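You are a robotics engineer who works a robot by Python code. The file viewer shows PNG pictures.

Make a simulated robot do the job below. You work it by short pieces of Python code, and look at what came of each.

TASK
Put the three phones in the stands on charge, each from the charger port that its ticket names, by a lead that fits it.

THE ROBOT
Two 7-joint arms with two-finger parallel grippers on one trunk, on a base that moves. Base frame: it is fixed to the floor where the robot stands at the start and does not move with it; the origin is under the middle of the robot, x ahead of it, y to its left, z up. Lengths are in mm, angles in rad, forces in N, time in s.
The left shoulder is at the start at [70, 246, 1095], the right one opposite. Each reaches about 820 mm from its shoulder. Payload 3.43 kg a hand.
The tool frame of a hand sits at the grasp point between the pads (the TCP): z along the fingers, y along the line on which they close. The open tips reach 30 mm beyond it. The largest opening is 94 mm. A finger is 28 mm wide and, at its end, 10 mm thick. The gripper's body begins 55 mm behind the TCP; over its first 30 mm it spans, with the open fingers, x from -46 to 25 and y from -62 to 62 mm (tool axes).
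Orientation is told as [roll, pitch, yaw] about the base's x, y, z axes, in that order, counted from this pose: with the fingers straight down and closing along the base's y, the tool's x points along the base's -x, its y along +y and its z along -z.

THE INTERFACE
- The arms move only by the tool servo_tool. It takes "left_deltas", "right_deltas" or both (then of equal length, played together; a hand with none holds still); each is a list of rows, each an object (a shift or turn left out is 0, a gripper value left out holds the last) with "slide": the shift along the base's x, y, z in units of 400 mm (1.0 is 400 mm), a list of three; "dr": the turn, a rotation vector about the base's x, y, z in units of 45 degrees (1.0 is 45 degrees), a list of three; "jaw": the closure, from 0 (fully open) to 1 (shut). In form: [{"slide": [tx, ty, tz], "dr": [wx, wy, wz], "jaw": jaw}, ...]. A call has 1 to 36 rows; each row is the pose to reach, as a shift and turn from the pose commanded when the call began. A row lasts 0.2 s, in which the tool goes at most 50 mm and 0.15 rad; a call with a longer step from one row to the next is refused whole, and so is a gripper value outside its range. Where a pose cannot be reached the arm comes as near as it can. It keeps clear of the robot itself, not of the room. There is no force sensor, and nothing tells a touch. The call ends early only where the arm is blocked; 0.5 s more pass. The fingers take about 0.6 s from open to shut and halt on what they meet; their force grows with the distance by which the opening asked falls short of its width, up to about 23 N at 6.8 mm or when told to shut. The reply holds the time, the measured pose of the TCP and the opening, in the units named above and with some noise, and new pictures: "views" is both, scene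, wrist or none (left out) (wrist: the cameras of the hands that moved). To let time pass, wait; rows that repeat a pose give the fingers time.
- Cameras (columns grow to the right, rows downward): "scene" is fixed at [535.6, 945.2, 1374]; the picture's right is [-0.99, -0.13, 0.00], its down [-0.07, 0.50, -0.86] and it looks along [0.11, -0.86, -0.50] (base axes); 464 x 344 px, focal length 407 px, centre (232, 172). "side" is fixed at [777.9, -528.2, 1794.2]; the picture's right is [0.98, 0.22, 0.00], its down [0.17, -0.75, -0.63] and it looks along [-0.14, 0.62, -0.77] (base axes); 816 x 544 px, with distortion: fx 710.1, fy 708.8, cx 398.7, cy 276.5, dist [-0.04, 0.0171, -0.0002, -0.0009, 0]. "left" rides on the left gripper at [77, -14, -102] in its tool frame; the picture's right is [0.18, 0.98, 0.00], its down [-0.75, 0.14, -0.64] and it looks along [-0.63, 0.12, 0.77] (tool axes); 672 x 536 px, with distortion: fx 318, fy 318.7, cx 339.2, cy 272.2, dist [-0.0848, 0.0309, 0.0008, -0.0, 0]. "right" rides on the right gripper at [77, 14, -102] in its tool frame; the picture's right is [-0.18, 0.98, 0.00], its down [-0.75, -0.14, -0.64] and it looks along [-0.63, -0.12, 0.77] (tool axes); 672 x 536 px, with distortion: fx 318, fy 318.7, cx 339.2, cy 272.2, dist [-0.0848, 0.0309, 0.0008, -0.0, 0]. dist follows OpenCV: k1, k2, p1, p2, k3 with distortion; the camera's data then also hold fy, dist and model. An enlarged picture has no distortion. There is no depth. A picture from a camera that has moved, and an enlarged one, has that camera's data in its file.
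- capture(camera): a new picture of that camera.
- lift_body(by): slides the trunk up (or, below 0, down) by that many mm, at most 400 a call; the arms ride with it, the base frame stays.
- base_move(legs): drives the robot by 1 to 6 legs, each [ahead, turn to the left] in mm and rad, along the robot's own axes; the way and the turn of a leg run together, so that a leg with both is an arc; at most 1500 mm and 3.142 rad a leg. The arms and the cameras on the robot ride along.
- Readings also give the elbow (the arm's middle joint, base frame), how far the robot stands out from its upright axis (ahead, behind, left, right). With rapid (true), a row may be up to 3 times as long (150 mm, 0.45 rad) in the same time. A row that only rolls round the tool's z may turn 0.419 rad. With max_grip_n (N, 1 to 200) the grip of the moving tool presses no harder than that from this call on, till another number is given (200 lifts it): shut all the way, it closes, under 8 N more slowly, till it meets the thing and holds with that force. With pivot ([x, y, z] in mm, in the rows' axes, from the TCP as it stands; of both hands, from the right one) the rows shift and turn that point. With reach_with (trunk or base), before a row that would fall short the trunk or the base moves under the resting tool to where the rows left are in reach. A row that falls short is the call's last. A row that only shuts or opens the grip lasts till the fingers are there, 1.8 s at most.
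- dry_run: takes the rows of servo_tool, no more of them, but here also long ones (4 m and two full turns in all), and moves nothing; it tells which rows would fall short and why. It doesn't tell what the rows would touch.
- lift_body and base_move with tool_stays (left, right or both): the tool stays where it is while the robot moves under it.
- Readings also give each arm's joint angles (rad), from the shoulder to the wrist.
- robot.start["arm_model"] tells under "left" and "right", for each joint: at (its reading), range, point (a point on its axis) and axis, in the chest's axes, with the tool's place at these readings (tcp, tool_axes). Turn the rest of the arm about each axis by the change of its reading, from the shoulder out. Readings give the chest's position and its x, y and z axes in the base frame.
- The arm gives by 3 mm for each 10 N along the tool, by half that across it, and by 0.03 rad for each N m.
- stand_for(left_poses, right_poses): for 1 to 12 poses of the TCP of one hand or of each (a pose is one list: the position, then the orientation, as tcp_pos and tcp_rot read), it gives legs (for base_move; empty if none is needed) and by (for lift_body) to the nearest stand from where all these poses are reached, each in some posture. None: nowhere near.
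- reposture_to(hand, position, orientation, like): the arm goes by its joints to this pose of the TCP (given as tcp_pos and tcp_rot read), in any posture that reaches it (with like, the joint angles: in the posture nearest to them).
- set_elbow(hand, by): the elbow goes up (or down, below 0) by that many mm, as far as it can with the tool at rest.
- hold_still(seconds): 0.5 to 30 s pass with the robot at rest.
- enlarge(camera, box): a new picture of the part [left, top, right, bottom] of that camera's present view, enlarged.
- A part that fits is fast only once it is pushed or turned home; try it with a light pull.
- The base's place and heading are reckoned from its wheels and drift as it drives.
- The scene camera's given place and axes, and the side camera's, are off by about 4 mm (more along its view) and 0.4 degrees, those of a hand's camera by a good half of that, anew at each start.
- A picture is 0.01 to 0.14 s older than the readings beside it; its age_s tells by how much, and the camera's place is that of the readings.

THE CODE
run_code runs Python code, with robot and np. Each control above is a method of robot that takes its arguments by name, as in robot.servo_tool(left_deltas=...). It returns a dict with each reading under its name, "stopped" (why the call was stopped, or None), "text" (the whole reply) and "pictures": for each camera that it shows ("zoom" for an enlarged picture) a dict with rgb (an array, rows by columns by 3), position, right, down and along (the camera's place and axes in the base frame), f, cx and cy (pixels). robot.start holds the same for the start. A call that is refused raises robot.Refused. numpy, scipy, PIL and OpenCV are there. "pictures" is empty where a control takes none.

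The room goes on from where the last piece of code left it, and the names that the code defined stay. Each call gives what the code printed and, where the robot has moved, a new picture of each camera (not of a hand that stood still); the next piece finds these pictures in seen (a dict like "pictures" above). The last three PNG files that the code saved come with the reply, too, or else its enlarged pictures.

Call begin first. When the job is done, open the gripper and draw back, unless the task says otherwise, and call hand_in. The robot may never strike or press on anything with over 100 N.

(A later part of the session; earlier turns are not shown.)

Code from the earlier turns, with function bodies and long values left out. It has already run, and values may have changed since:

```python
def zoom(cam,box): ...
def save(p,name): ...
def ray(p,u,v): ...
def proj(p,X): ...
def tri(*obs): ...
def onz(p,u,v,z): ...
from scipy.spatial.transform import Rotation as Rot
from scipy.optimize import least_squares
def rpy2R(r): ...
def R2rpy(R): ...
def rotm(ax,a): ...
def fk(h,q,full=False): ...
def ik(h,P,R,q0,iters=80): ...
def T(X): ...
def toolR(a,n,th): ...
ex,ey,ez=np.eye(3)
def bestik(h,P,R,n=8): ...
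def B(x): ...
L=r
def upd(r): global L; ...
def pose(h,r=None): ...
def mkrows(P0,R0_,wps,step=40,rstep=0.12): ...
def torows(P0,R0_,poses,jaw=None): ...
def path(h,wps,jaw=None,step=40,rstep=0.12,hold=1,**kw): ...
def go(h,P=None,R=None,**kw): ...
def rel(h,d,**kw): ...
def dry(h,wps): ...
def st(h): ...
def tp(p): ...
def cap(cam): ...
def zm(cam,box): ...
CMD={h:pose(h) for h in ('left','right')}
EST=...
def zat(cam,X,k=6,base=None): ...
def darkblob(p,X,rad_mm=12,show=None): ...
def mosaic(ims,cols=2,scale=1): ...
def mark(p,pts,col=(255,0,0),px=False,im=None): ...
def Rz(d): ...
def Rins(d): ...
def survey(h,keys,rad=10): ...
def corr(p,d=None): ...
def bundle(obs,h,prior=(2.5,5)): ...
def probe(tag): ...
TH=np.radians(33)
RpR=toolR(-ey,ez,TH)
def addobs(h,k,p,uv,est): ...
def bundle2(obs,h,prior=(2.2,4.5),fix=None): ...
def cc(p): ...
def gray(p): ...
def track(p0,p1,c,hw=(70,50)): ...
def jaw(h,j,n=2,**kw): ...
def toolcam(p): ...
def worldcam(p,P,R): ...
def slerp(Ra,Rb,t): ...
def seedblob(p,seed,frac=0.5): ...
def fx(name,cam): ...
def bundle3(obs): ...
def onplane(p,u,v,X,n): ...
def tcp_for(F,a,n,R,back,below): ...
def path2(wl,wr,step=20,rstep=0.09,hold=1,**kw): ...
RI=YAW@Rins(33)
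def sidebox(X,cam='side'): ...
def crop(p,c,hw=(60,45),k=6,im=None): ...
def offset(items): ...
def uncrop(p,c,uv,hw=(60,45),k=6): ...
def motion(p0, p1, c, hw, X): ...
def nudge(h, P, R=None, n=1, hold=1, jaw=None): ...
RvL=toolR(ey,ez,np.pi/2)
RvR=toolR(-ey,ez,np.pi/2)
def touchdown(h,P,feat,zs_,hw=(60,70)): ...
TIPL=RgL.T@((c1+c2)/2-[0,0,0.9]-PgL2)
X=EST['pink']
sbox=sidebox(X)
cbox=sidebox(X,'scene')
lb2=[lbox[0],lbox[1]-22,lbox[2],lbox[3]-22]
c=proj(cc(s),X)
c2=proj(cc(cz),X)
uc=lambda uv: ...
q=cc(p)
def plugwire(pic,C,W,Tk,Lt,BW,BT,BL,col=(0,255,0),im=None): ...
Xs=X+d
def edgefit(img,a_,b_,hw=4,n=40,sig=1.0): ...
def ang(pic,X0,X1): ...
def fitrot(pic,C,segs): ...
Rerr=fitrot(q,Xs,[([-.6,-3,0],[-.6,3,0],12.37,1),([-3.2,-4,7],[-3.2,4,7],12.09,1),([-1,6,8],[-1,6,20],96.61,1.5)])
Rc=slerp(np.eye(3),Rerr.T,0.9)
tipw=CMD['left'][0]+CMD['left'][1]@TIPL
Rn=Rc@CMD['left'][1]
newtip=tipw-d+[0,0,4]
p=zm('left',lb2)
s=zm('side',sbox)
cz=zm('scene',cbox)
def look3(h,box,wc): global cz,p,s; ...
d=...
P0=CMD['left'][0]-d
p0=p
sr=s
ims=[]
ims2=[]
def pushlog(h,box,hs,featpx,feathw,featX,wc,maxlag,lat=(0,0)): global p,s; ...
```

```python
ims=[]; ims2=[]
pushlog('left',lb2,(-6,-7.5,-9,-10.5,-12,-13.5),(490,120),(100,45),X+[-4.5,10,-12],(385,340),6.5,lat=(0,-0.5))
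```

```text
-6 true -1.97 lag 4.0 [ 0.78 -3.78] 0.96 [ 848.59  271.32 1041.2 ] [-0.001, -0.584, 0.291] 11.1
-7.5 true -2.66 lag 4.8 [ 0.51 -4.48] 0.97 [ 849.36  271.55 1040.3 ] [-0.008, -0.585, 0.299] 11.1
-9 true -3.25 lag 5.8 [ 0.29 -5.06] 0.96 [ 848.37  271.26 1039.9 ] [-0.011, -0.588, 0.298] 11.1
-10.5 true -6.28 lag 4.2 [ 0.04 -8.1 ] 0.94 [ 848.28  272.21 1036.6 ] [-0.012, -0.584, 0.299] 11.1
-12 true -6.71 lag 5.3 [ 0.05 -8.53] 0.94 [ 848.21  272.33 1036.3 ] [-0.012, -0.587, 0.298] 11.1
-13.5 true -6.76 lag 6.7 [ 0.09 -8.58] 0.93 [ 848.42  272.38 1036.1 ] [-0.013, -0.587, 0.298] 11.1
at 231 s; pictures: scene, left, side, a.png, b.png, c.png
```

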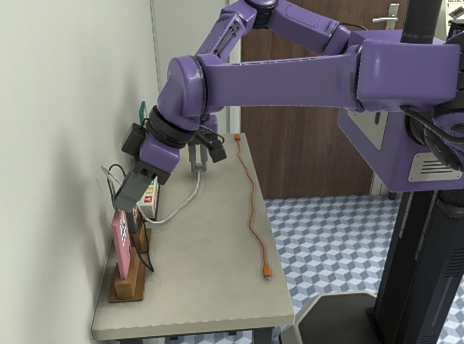

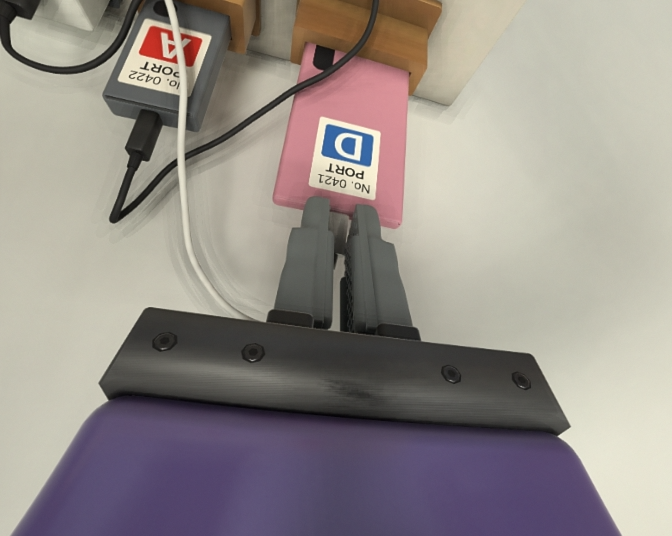

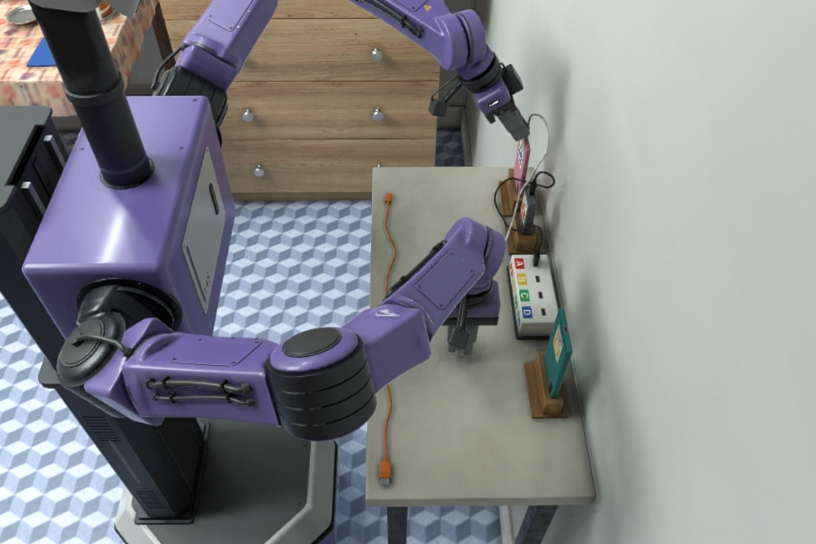

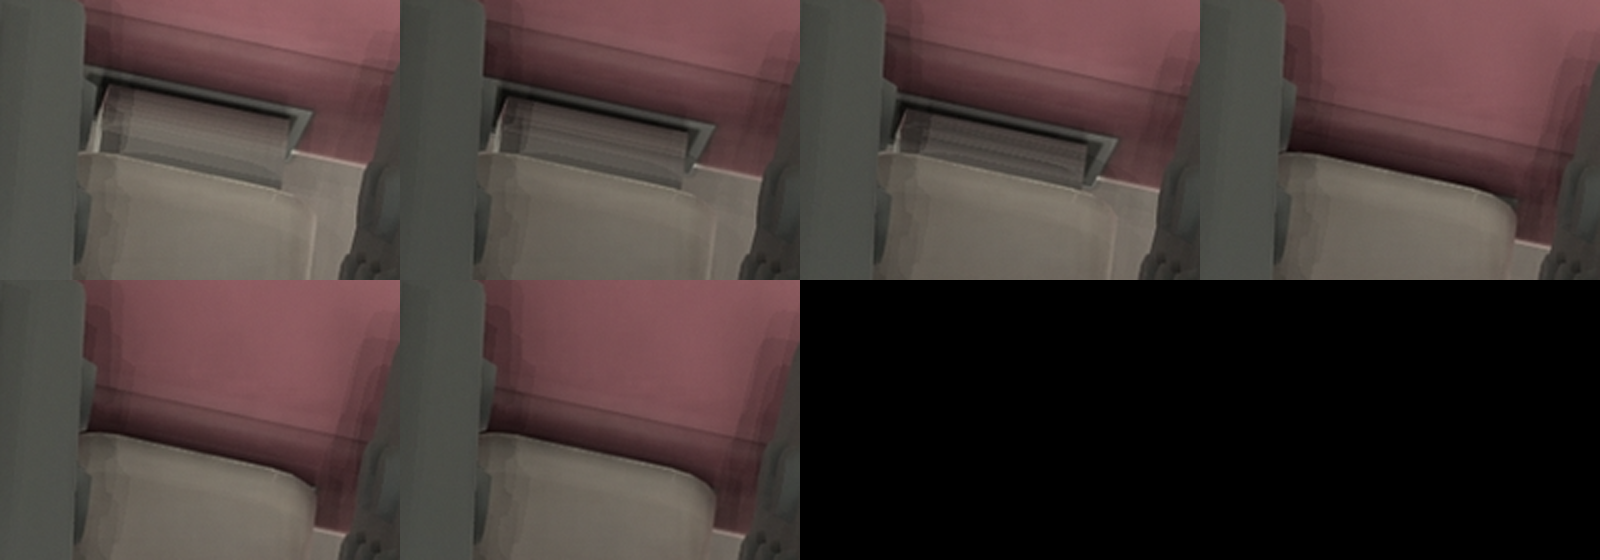

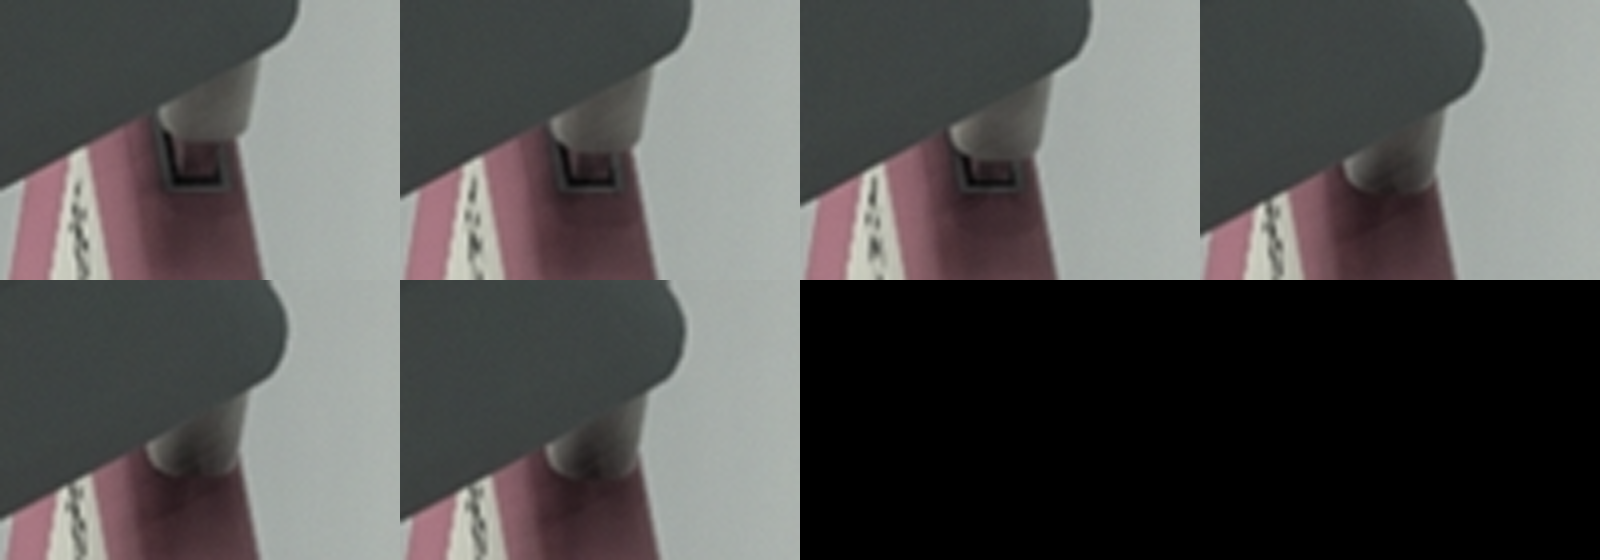

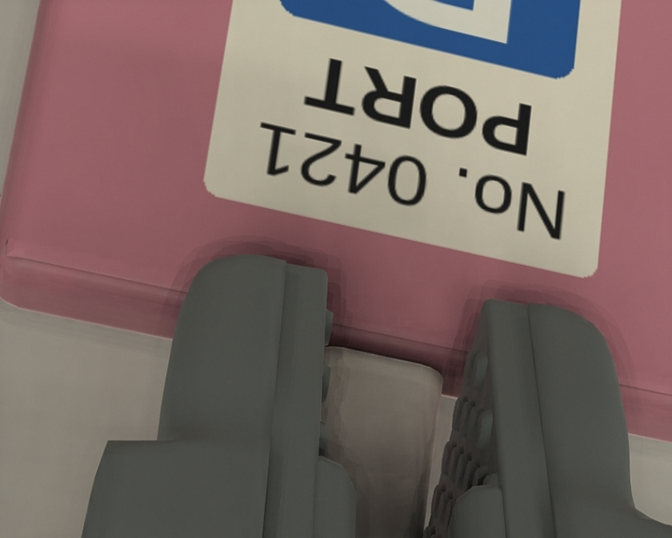

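```python
for hgt in (-10,-7.5,-5.5,-4,-7):
    nudge('left',P0+[0.4,-0.2,hgt]); p=zm('left',lb2); s=zm('side',sbox)
    m,sc=motion(p0,p,(490,120),(100,45),X+[-4.5,10,-12]); dep=d[2]+m[1]
    print(hgt,'true',round(dep,2),round(sc,2),pose('left')[0],L['left_tcp_rot'],'phone',track(sr,s,(372,390),(25,50)))
jaw('left',0.72,4); print(L['left_finger_gap'])
P,R=CMD['left']
path('left',[(P-15*R[:,2],R),(P-40*R[:,2]+[-20,0,0],RI)],step=8)
upd(robot.hold_still(seconds=0.5))
save(zat('left',X+[0,0,10],k=5),'a.png'); s=zm('side',sbox); save(mark(cc(s),[X]),'b.png')
```

```text
-10 true -6.84 0.93 [ 849.6  271.7 1036.8] [-0.013, -0.583, 0.299] phone [-0.92  0.02  0.98]
-7.5 true -6.87 0.94 [ 849.16  271.59 1036.9 ] [-0.014, -0.578, 0.299] phone [-2.45 -0.25  0.89]
-5.5 true -6.85 0.93 [ 849.74  271.87 1037.2 ] [-0.011, -0.573, 0.297] phone [-1.79 -2.24  0.95]
-4 true -6.81 0.93 [ 849.97  271.51 1039.4 ] [-0.011, -0.573, 0.297] phone [ 0.35 -6.56  0.93]
-7 true -6.84 0.94 [ 848.38  271.77 1037.8 ] [-0.012, -0.573, 0.297] phone [-0.17 -1.48  0.97]
25.9
at 238 s; pictures: scene, left, side, a.png, b.png
```

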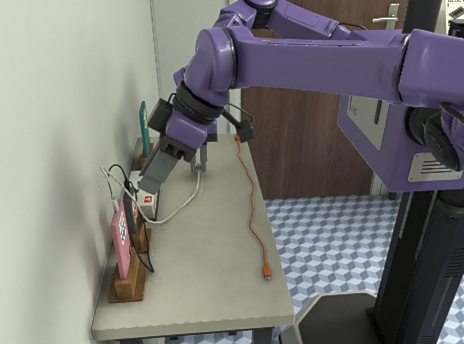

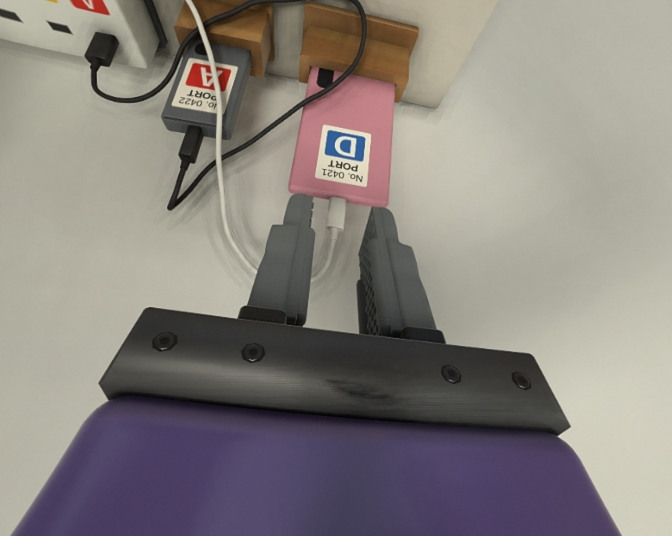

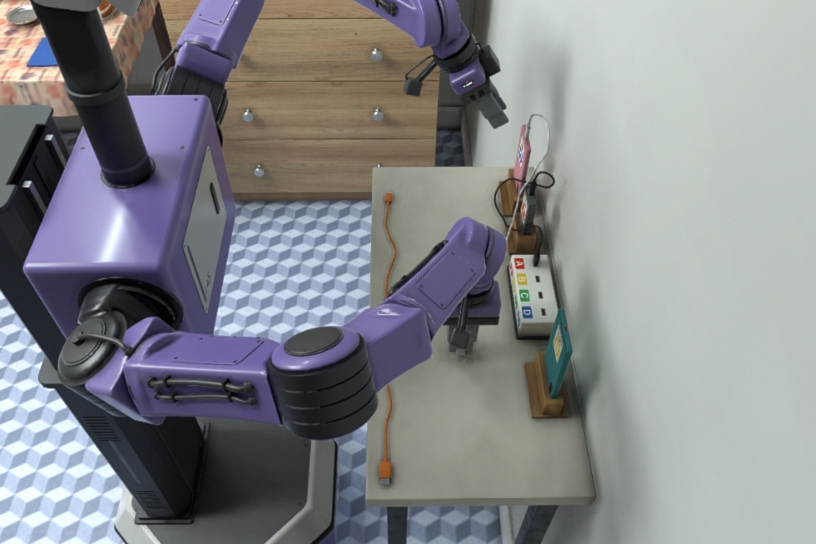

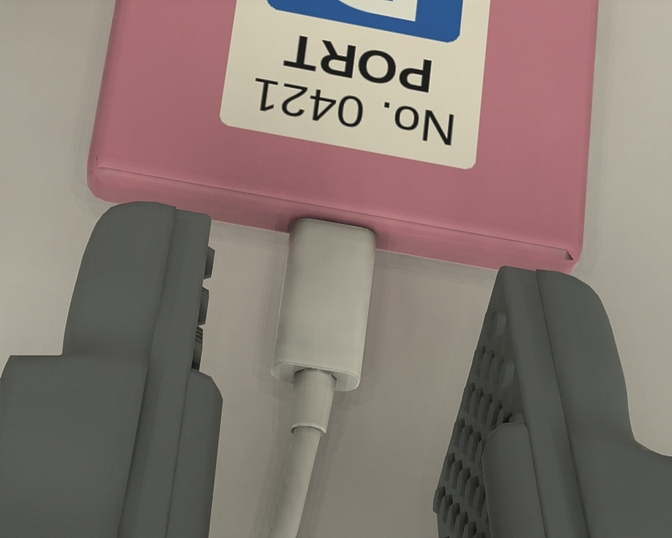

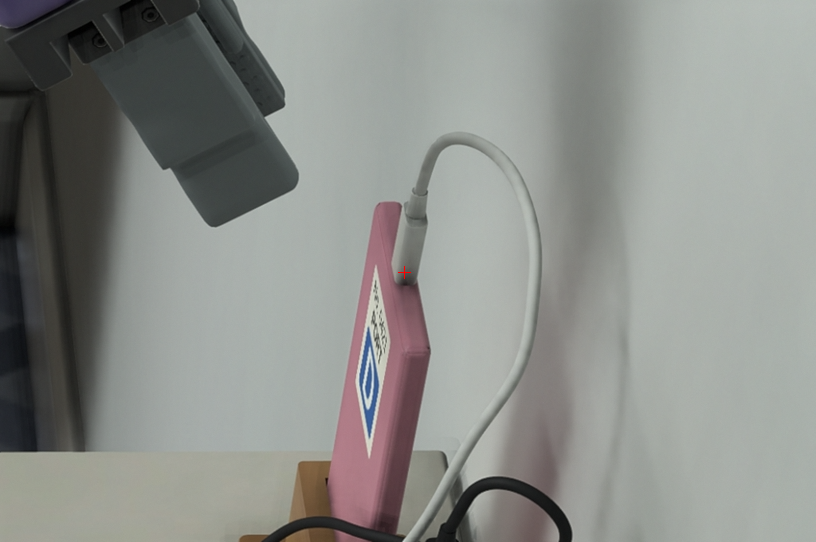

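```python
ch=np.array([249.,0,1095])
for pos in ([750,-80],[780,-85]):
  for yw in (0,15,30):
    for thd in (33,40):
        a_=Rz(yw)@(-ey); R=toolR(a_,ez,np.radians(thd)); P=tcp_for(np.array([pos[0],pos[1],854])+12*a_,a_,ez,R,18.5,3.3)
        m,q_=bestik('right',P-ch,R,10); print(pos,yw,thd,None if m is None else (round(m,2),q_))
for cz_ in (1095,1000,1180):
  for hd in (0,-10,-20):
    Rb=Rz(hd); P=EST['teal']-RI@TIPL
    m,q_=bestik('left',Rb.T@(P-[249,0,cz_]),Rb.T@RI,12); print('teal',cz_,hd,None if m is None else (round(m,2),q_))
```

```text
[750, -80] 0 33 (np.float64(0.03), array([ 1.9 , -0.37,  0.66,  1.08, -0.31, -2.3 ,  0.35]))
[750, -80] 0 40 (np.float64(0.08), array([ 1.99, -0.32,  0.66,  1.18, -0.35, -2.09,  0.23]))
[750, -80] 15 33 (np.float64(0.23), array([ 1.82, -0.17,  0.94,  1.34, -0.65, -2.43,  0.45]))
[750, -80] 15 40 (np.float64(0.03), array([ 2.15, -0.37,  0.61,  1.4 , -0.53, -1.78, -0.02]))
[750, -80] 30 33 (np.float64(0.03), array([ 2.18, -0.37,  0.67,  1.58, -0.79, -1.75, -0.  ]))
[750, -80] 30 40 (np.float64(0.03), array([ 2.27, -0.37,  0.63,  1.62, -0.76, -1.54, -0.16]))
[780, -85] 0 33 None
[780, -85] 0 40 (np.float64(0.04), array([ 1.93, -0.36,  0.59,  1.03, -0.34, -2.09,  0.13]))
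[780, -85] 15 33 (np.float64(0.03), array([ 1.99, -0.37,  0.62,  1.22, -0.59, -2.01,  0.06]))
[780, -85] 15 40 (np.float64(0.03), array([ 2.09, -0.37,  0.57,  1.29, -0.54, -1.79, -0.09]))
[780, -85] 30 33 (np.float64(0.38), array([ 1.76, -0.02,  1.05,  1.48, -1.01, -2.4 ,  0.27]))
[780, -85] 30 40 (np.float64(0.36), array([ 1.91, -0.04,  0.94,  1.52, -1.  , -2.06,  0.06]))
teal 1095 0 None
teal 1095 -10 (np.float64(0.2), array([ 2.41, -0.21,  0.71,  1.2 , -0.59, -1.15,  1.51]))
teal 1095 -20 (np.float64(0.3), array([ 2.57, -0.1 ,  0.51,  1.45, -0.54, -1.02,  1.52]))
teal 1000 0 None
teal 1000 -10 (np.float64(0.17), array([ 2.48, -0.23,  0.72,  0.99, -0.36, -1.38,  1.4 ]))
teal 1000 -20 (np.float64(0.1), array([ 2.74, -0.3 ,  0.27,  1.27,  0.05, -1.15,  1.17]))
teal 1180 0 None
teal 1180 -10 (np.float64(0.21), array([ 2.26, -0.19,  0.72,  1.27, -0.85, -1.05,  1.67]))
teal 1180 -20 (np.float64(0.28), array([ 2.44, -0.12,  0.49,  1.52, -0.77, -0.87,  1.68]))
at 238 s; pictures: none, as the robot has not moved
```

```python
Rw=Rz(28)@RvR
wr=[([765,-82,897],Rw),([765,-82,882],Rw)]
print(dry('right',wr)); path('right',wr,step=8,rstep=0.08)
jaw('right',0.79,3); jaw('right',0.66,3); rel('right',[0,0,50],step=15)
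upd(robot.hold_still(seconds=1))
pr_=zat('right',[765,-82,856],k=4); save(pr_,'a.png')
oL=np.array([636,276.6,856.5])
wl=[([740,290,1070],slerp(RI,RvL,.3)),([660,290,1020],RvL),([640,260,940],toolR(ey,ez,np.radians(50)))]
print(dry('left',wl)); path('left',wl,jaw=0.68); st('left'); upd(robot.hold_still(seconds=0.5))
pl=zat('left',oL); save(pl,'b.png'); save(zm('scene',[160,150,260,224]),'c.png')
```

```text
every row is in reach
every row is in reach
left P [640.16 260.55 941.6 ] err [0.16 0.55 1.6 ] rerr(deg) [ 0.11 -0.26 -0.46] gap 30.0 q [ 2.44  0.54  0.67  2.2  -0.74 -1.93  0.29] chest [ 249.88    0.94 1095.  ]
at 251 s; pictures: scene, right, left, side, a.png, b.png, c.png
```

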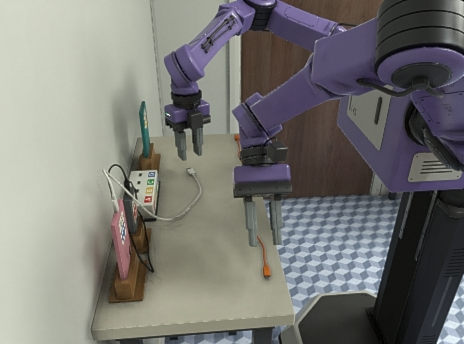

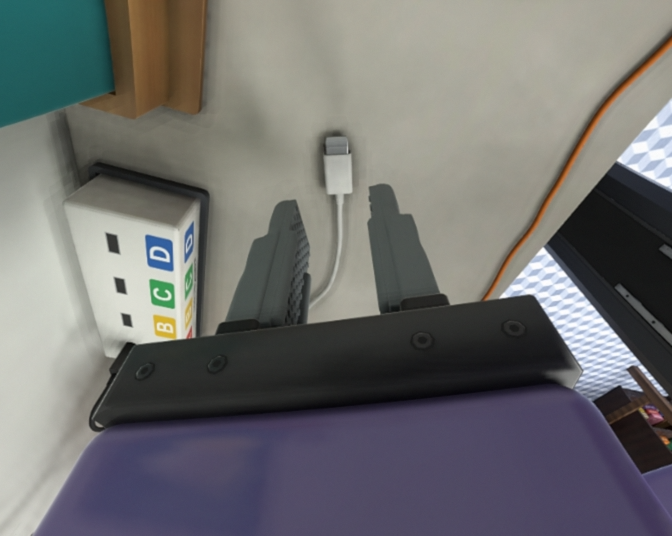

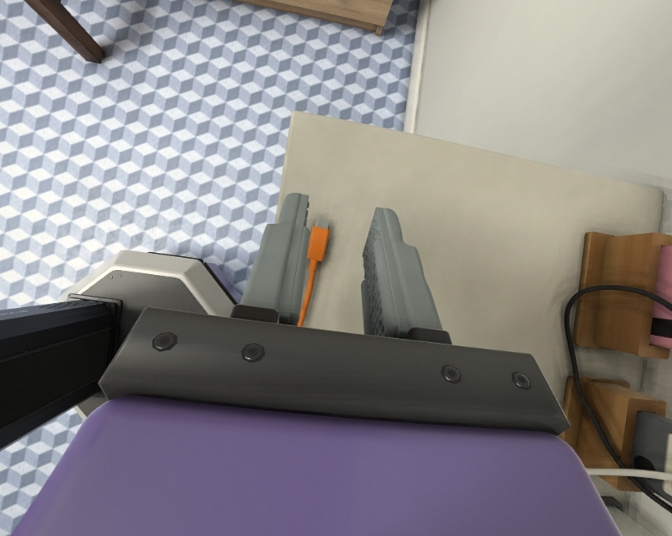

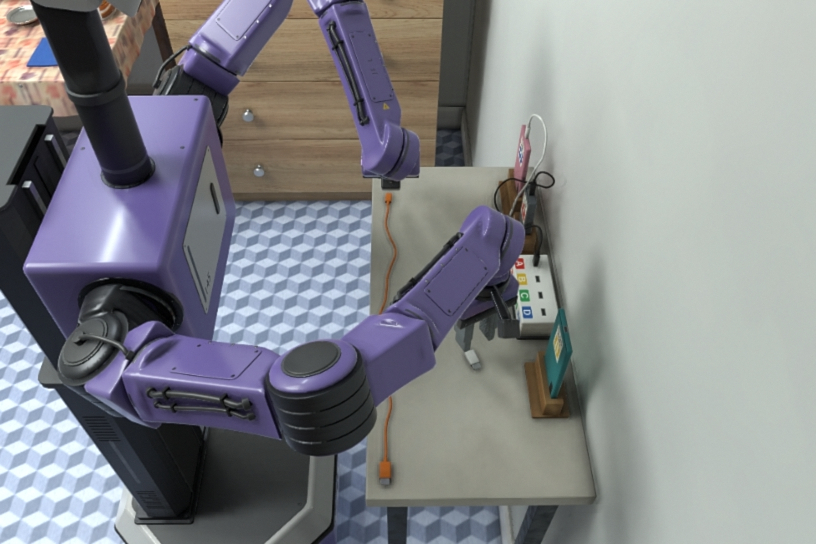

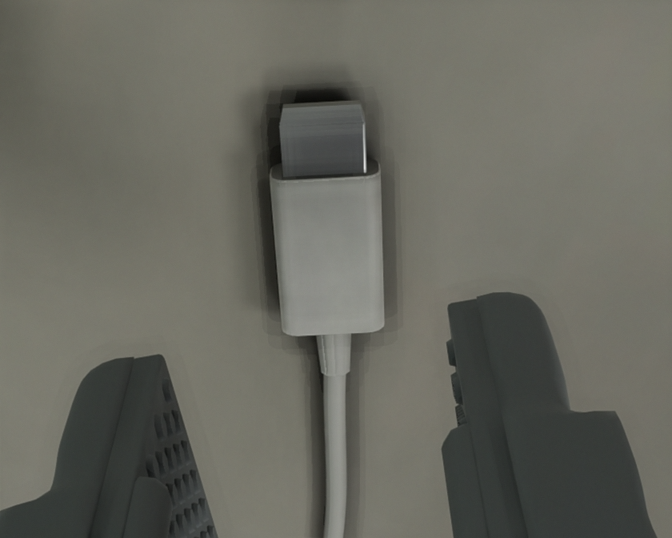

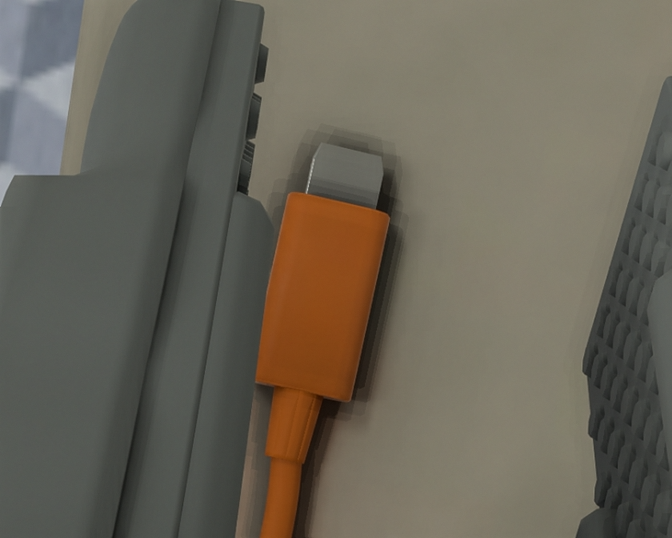

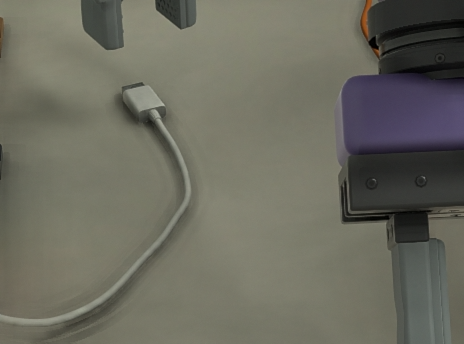

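```python
l=cc(pl); t1=(onz(l,320,143,854.2)+onz(l,382,156,854.2))/2; f1=(onz(l,288,196,855.8)+onz(l,390,215,855.8))/2; r1=(onz(l,256,383,855.8)+onz(l,350,401,855.8))/2
aL=t1-r1; aL[2]=0; aL/=np.linalg.norm(aL); print(t1,f1,r1,np.degrees(np.arctan2(-aL[0],aL[1])), np.linalg.norm(onz(l,306,192,854.7)-onz(l,377,207,854.7)))
FpL=np.array([f1[0],f1[1],853.3]); RgL=toolR(aL,ez,TH); PgL=tcp_for(FpL,aL,ez,RgL,16.5,2.8); print(PgL)
wl=[(CMD['left'][0],CMD['left'][1]),(PgL+[0,0,45],RgL),(PgL+[0,0,20],RgL)]
wr=[([720,-170,980],RvR),([640,-250,970],toolR(-ey,ez,np.radians(55))),([629,-246,900],RpR)]
print(dry('left',wl)); print(dry('right',wr)); path2(wl,wr,step=25,rstep=0.11); st('left'); st('right'); upd(robot.hold_still(seconds=0.5))
pl=zat('left',FpL-5*aL); pr_=zat('right',[629,-275,856]); save(mosaic([mark(cc(pl),[t1,f1,r1]),pr_]),'a.png')
```

```text
[636.68 293.06 854.2 ] [636.15 286.23 855.8 ] [635.04 264.5  855.8 ] -3.280099739612289 8.328032406020874
[634.2  252.25 878.58]
every row is in reach
every row is in reach
left P [633.13 251.91 899.3 ] err [-1.08 -0.33  0.72] rerr(deg) [-0.21  0.17 -0.22] gap 30.0 q [ 2.29  0.22  0.61  2.14 -0.73 -1.97  0.47] chest [ 248.85    0.47 1094.2 ]
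right P [ 628.79 -246.81  900.4 ] err [-0.21 -0.81  0.4 ] rerr(deg) [-0.07  0.16  0.17] gap 31.8 q [ 2.29  0.17  0.59  2.12 -0.67 -1.95  0.49] chest [ 248.85    0.47 1094.2 ]
at 255 s; pictures: scene, right, left, side, a.png
```

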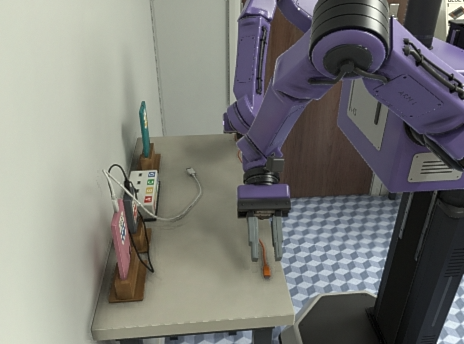

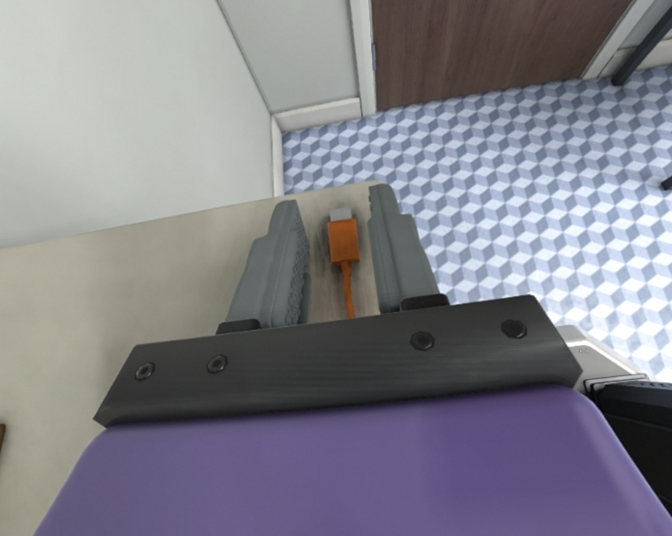

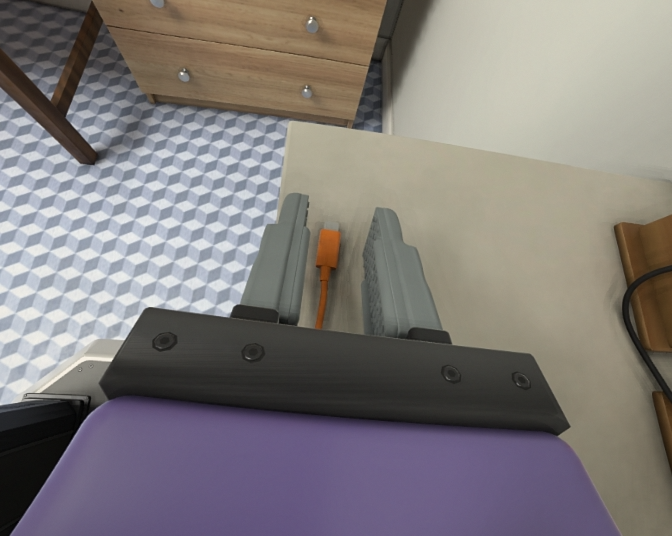

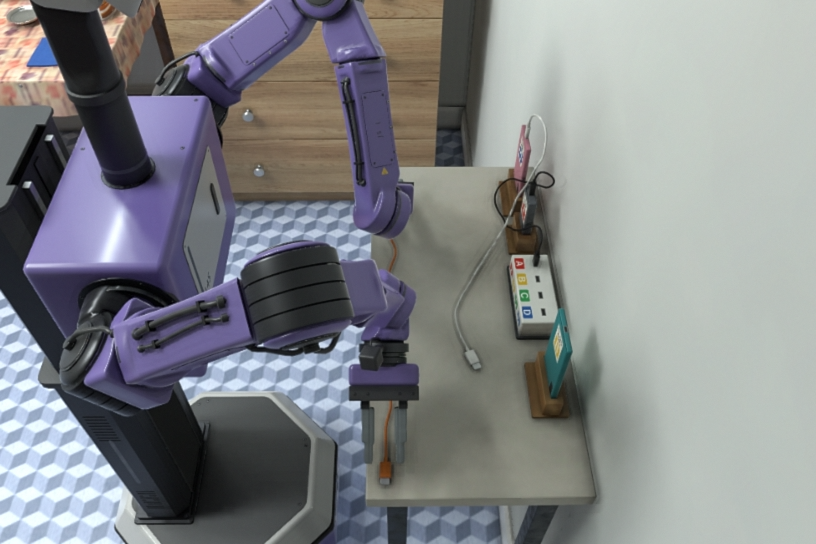

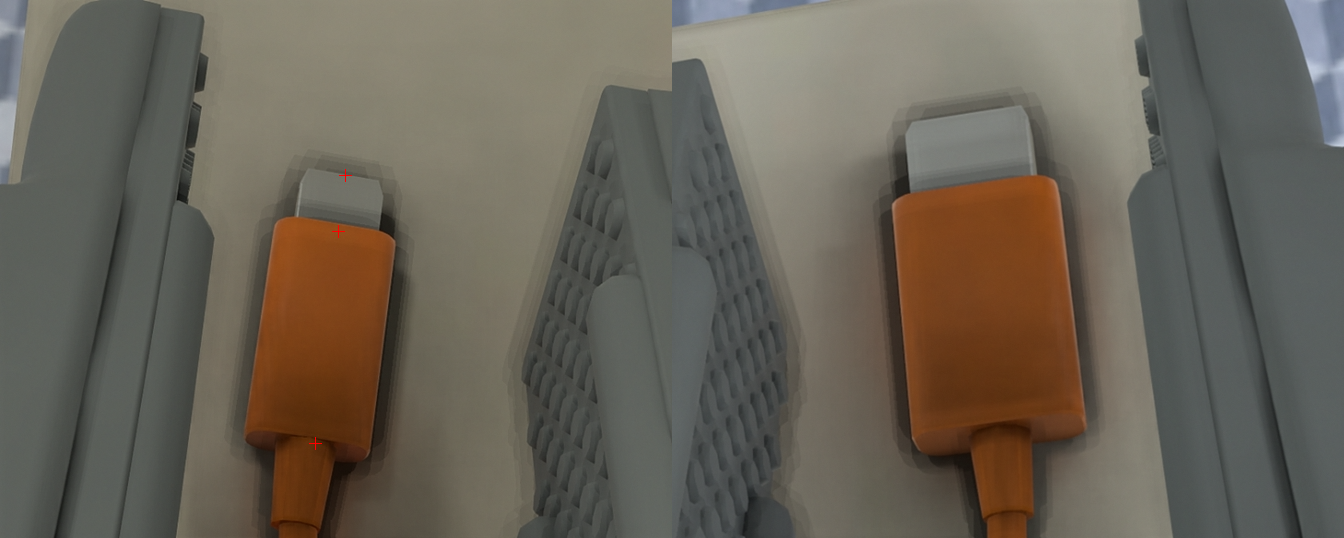

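```python
l=cc(pl); t1=(onz(l,307,169,854.2)+onz(l,379,180,854.2))/2; f1=(onz(l,274,224,855.0)+onz(l,395,240,855.0))/2; r1=(onz(l,246,434,855.0)+onz(l,371,452,855.0))/2
aL=t1-r1; aL[2]=0; aL/=np.linalg.norm(aL); print(t1,f1,r1,np.degrees(np.arctan2(-aL[0],aL[1])))
FpL=np.array([f1[0],f1[1],853.3]); RgL=toolR(aL,ez,TH); PgL=tcp_for(FpL,aL,ez,RgL,16.5,2.8)-1.0*RgL[:,1]; print(PgL)
l=cc(pr_); t2=(onz(l,911-672,122,855.4)+onz(l,1022-672,106,855.4))/2; f2=(onz(l,893-672,202,856.2)+onz(l,1057-672,181,856.2))/2; r2=(onz(l,912-672,440,856.2)+onz(l,1084-672,418,856.2))/2
aR=t2-r2; aR[2]=0; aR/=np.linalg.norm(aR); print(t2,f2,r2,np.degrees(np.arctan2(aR[0],-aR[1])))
FpR=np.array([f2[0],f2[1],854]); RgR=toolR(aR,ez,TH); PgR=tcp_for(FpR,aR,ez,RgR,19,3.3); print(PgR)
go('left',PgL+[0,0,10],RgL); lbox,pa_=touchdown('left',PgL,FpL,[882,881,880,879,878,877])
go('right',PgR+[0,0,10],RgR); gbox,pb_=touchdown('right',PgR,FpR,[882,881,880,879,878,877],hw=(90,70))
save(mosaic([pa_,pb_]),'a.png')
```

```text
[636.51 293.1  854.2 ] [635.91 286.49 855.  ] [634.54 264.73 855.  ] -3.953576750653583
[632.56 252.61 878.58]
[ 629.23 -291.68  855.4 ] [ 629.19 -282.86  856.2 ] [ 629.5  -258.57  856.2 ] -0.4614315158434026
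[ 629.48 -246.32  878.78]
881 [ 2.02 -5.97  0.99] [ 2.02 -5.97] [631.55 253.1  881.2 ] [-0.007, 0.991, -1.417]
880 [ 2.05 -5.05  0.99] [0.03 0.92] [631.55 253.1  881.5 ] [-0.007, 0.991, -1.417]
879 [  2.62 -10.8    0.98] [ 0.57 -5.75] [632.75 252.51 879.7 ] [-0.007, 0.991, -1.417]
878 [  5.42 -19.27   0.97] [ 2.8  -8.47] [631.9 252.4 878.1] [-0.008, 0.991, -1.418]
877 [  4.26 -20.27   0.97] [-1.16 -1.  ] [631.98 252.28 877.9 ] [-0.002, 0.995, -1.413]
881 [-4.6  -3.48  0.98] [-4.6  -3.48] [ 629.63 -248.03  881.6 ] [0.005, 0.995, 1.796]
880 [ -8.27 -15.55   0.97] [ -3.67 -12.06] [ 629.35 -248.38  879.8 ] [0.005, 0.995, 1.796]
879 [-12.27 -19.17   0.96] [-4.   -3.62] [ 630.22 -246.84  878.9 ] [0.005, 0.995, 1.796]
878 [-12.69 -21.78   0.95] [-0.42 -2.61] [ 630.14 -246.72  878.6 ] [0.001, 0.997, 1.796]
877 [-13.58 -21.91   0.95] [-0.89 -0.13] [ 630.17 -246.62  878.5 ] [0.0, 0.998, 1.792]
at 263 s; pictures: scene, right, left, side, a.png
```

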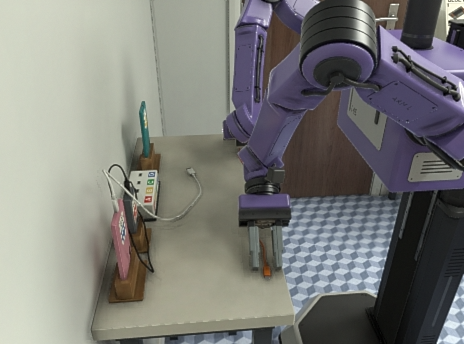

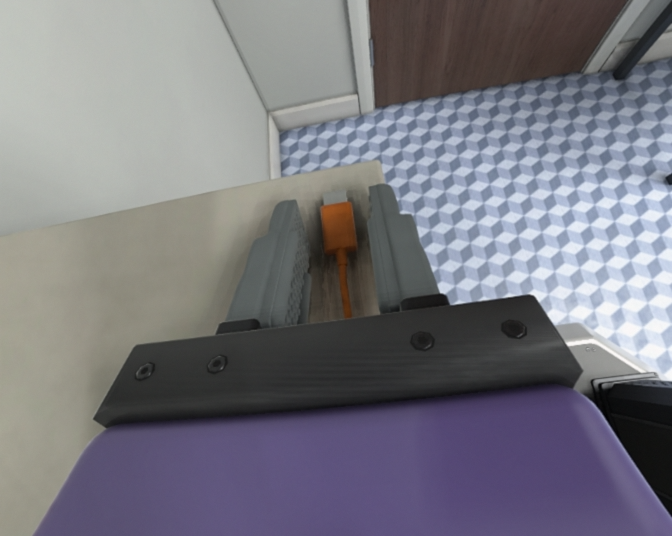

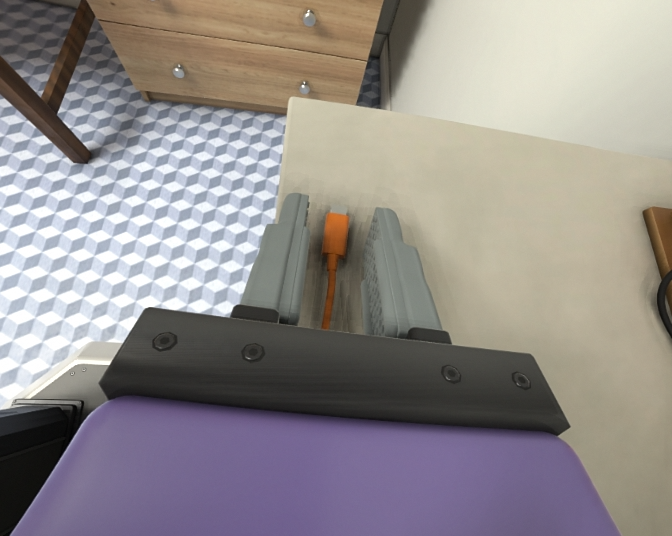

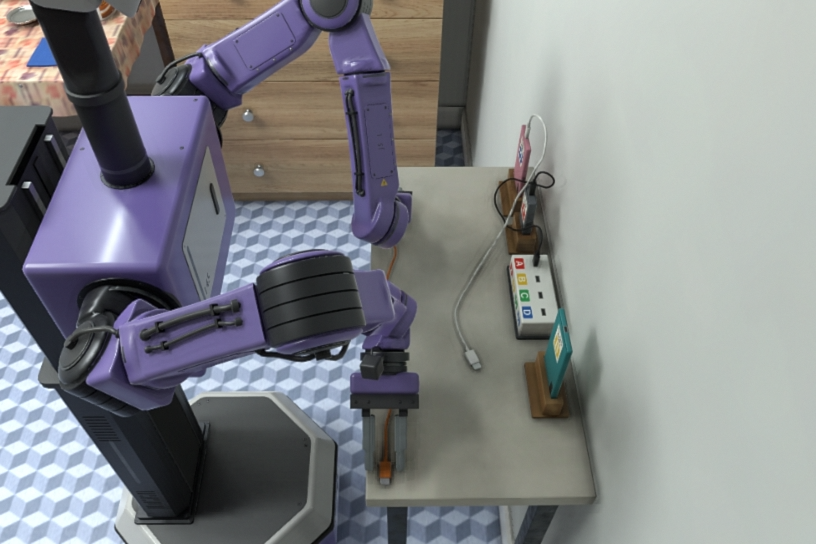

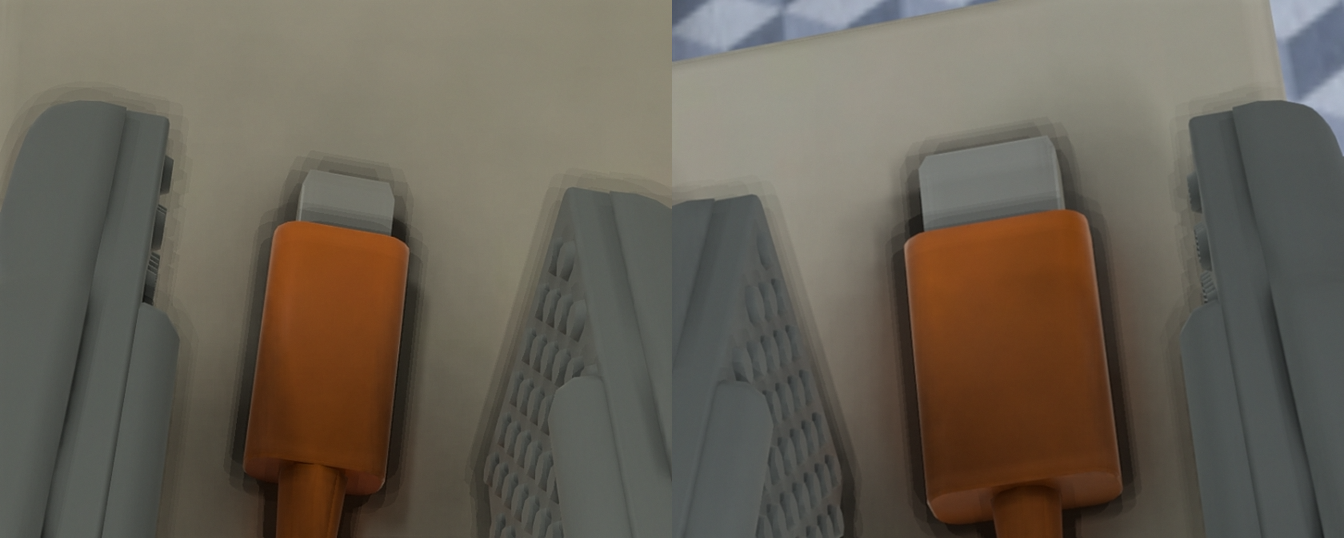

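```python
nudge('left',[PgL[0],PgL[1],879.2]); nudge('right',[PgR[0],PgR[1],879.6])
a0=zm('left',lbox); b0=zm('right',gbox); print(track(pa_,a0,(336,280),(60,70)),track(pb_,b0,(336,280),(90,70)))
upd(robot.servo_tool(left_deltas=[{'jaw':0.82}]*3,right_deltas=[{'jaw':0.78}]*3))
upd(robot.servo_tool(left_deltas=[{'jaw':1.0}]*4,right_deltas=[{'jaw':1.0}]*4)); st('left'); st('right')
lref=zm('left',lbox); lref['L']=L; gref=zm('right',gbox); gref['L']=L
save(mosaic([lref,gref]),'a.png')
```

```text
[-1.44 10.18  0.97] [ 4.67 -8.23  0.97]
left P [631.93 252.5  879.2 ] err [-0.64 -0.11  0.  ] rerr(deg) [-0.09  0.16 -0.12] gap 10.9 q [ 2.22  0.2   0.59  2.13 -0.79 -1.95  0.5 ] chest [ 249.26    0.06 1094.4 ]
right P [ 630.09 -245.16  879.  ] err [ 0.61  1.16 -0.6 ] rerr(deg) [-0.07  0.16  0.18] gap 15.2 q [ 2.23  0.16  0.58  2.09 -0.7  -1.94  0.51] chest [ 249.26    0.06 1094.4 ]
at 267 s; pictures: scene, right, left, side, a.png
```

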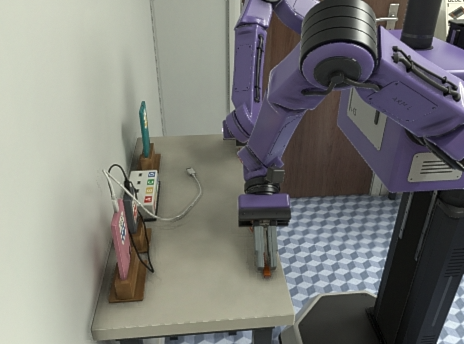

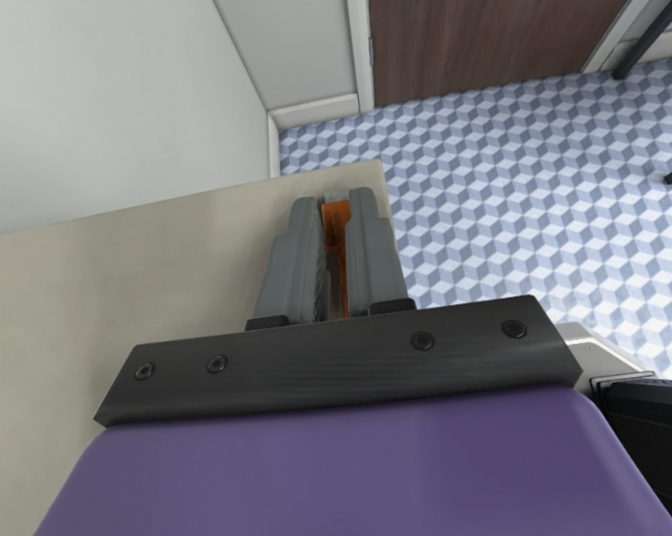

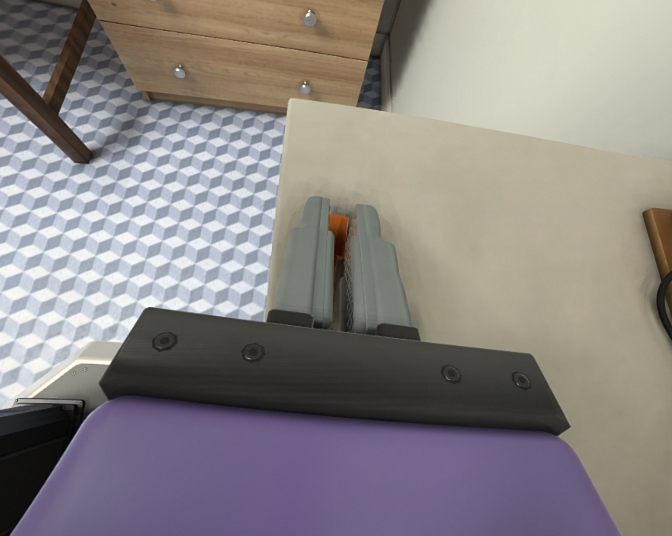

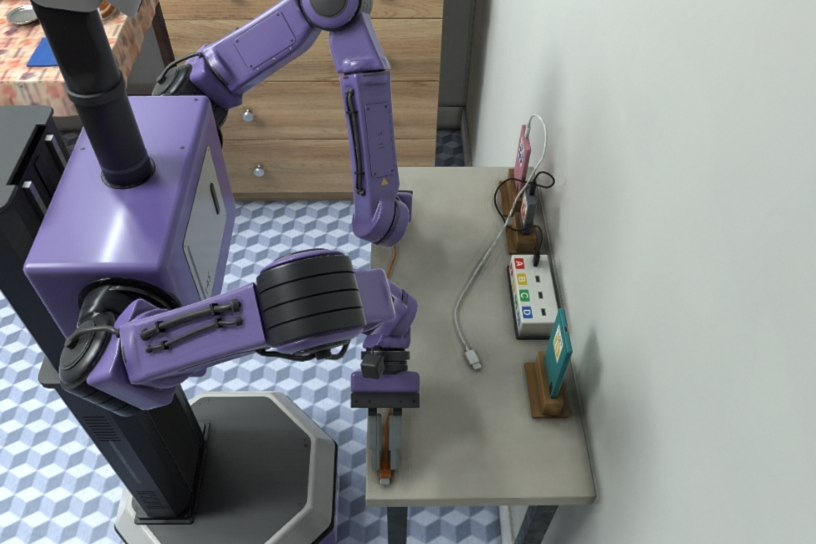

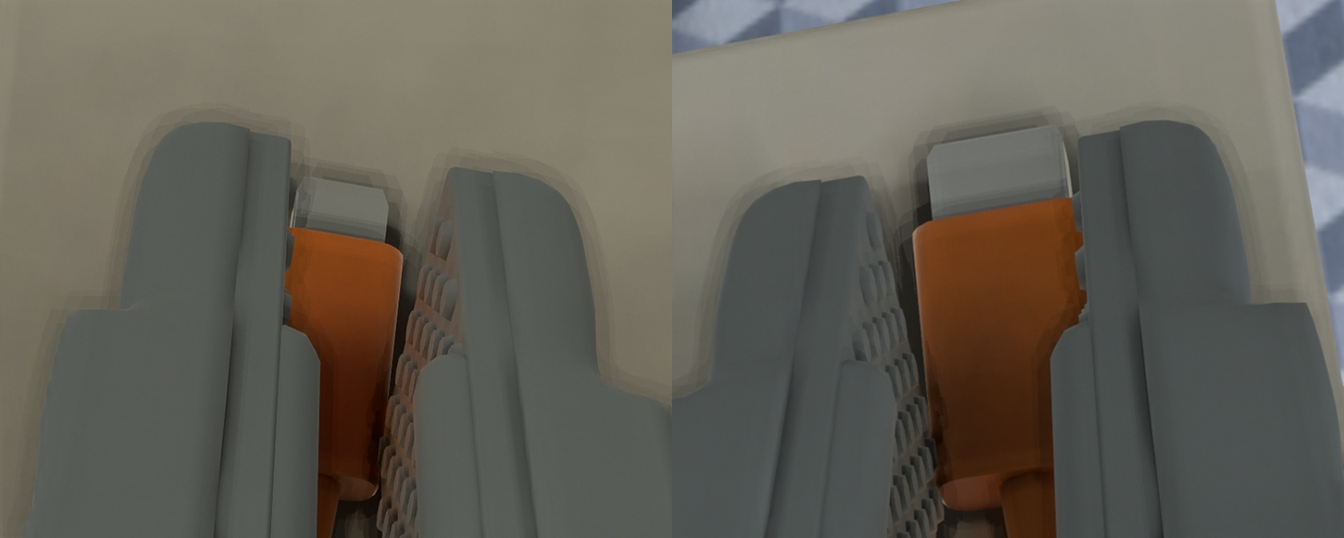

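```python
PgL2=np.array([632.2,252.5,879.1]); w=worldcam(lref,PgL2,RgL)
c1,c2=onz(w,304,177,854.2),onz(w,383,189,854.2); TIPL=RgL.T@((c1+c2)/2-[0,0,0.9]-PgL2); print(c1,c2,np.linalg.norm(c1-c2),TIPL)
PgR2=np.array([629.8,-245.6,879.0]); w=worldcam(gref,PgR2,RgR)
c1,c2=onz(w,934-672,145,855.4),onz(w,1056-672,125,855.4); TIPR=RgR.T@((c1+c2)/2-[0,0,1.5]-PgR2); print(c1,c2,np.linalg.norm(c1-c2),TIPR)
PB=EST['B']-RI@TIPR; print(PB)
wl=[([637,250,930],RgL),([690,270,1010],slerp(RgL,RI,.5)),([735,330,1040],RI),([735,385,1035],RI)]
wr=[([635,-225,930],RgR),([700,-130,1000],slerp(RgR,RI,.5)),([770,-35,1010],RI),([815,PB[1],985],RI)]
print(dry('left',wl)); print(dry('right',wr))
path2(wl,wr); st('left'); st('right')
save(mosaic([zm('left',lbox),zm('right',gbox)]),'a.png')
```

```text
[632.27 293.37 854.2 ] [639.42 293.02 854.2 ] 7.156192310248984 [ 0.61  0.83 48.31]
[ 634.34 -291.43  855.4 ] [ 623.4  -291.21  855.4 ] 10.947007057816691 [ 3.85  0.56 52.02]
[855.77  45.03 936.09]
every row is in reach
every row is in reach
left P [ 735.69  386.   1034.7 ] err [ 0.69  1.   -0.3 ] rerr(deg) [ 0.24  0.28 -0.01] gap 10.9 q [ 2.6   1.57  0.85  2.13 -1.24 -1.61  1.04] chest [ 249.14   -0.01 1094.  ]
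right P [816.27  43.11 985.  ] err [ 1.27 -1.91  0.  ] rerr(deg) [-0.   -0.17  0.13] gap 15.2 q [ 2.42 -0.13  0.76  1.54 -0.9  -0.9   1.6 ] chest [ 249.14   -0.01 1094.  ]
at 274 s; pictures: scene, right, left, side, a.png
```

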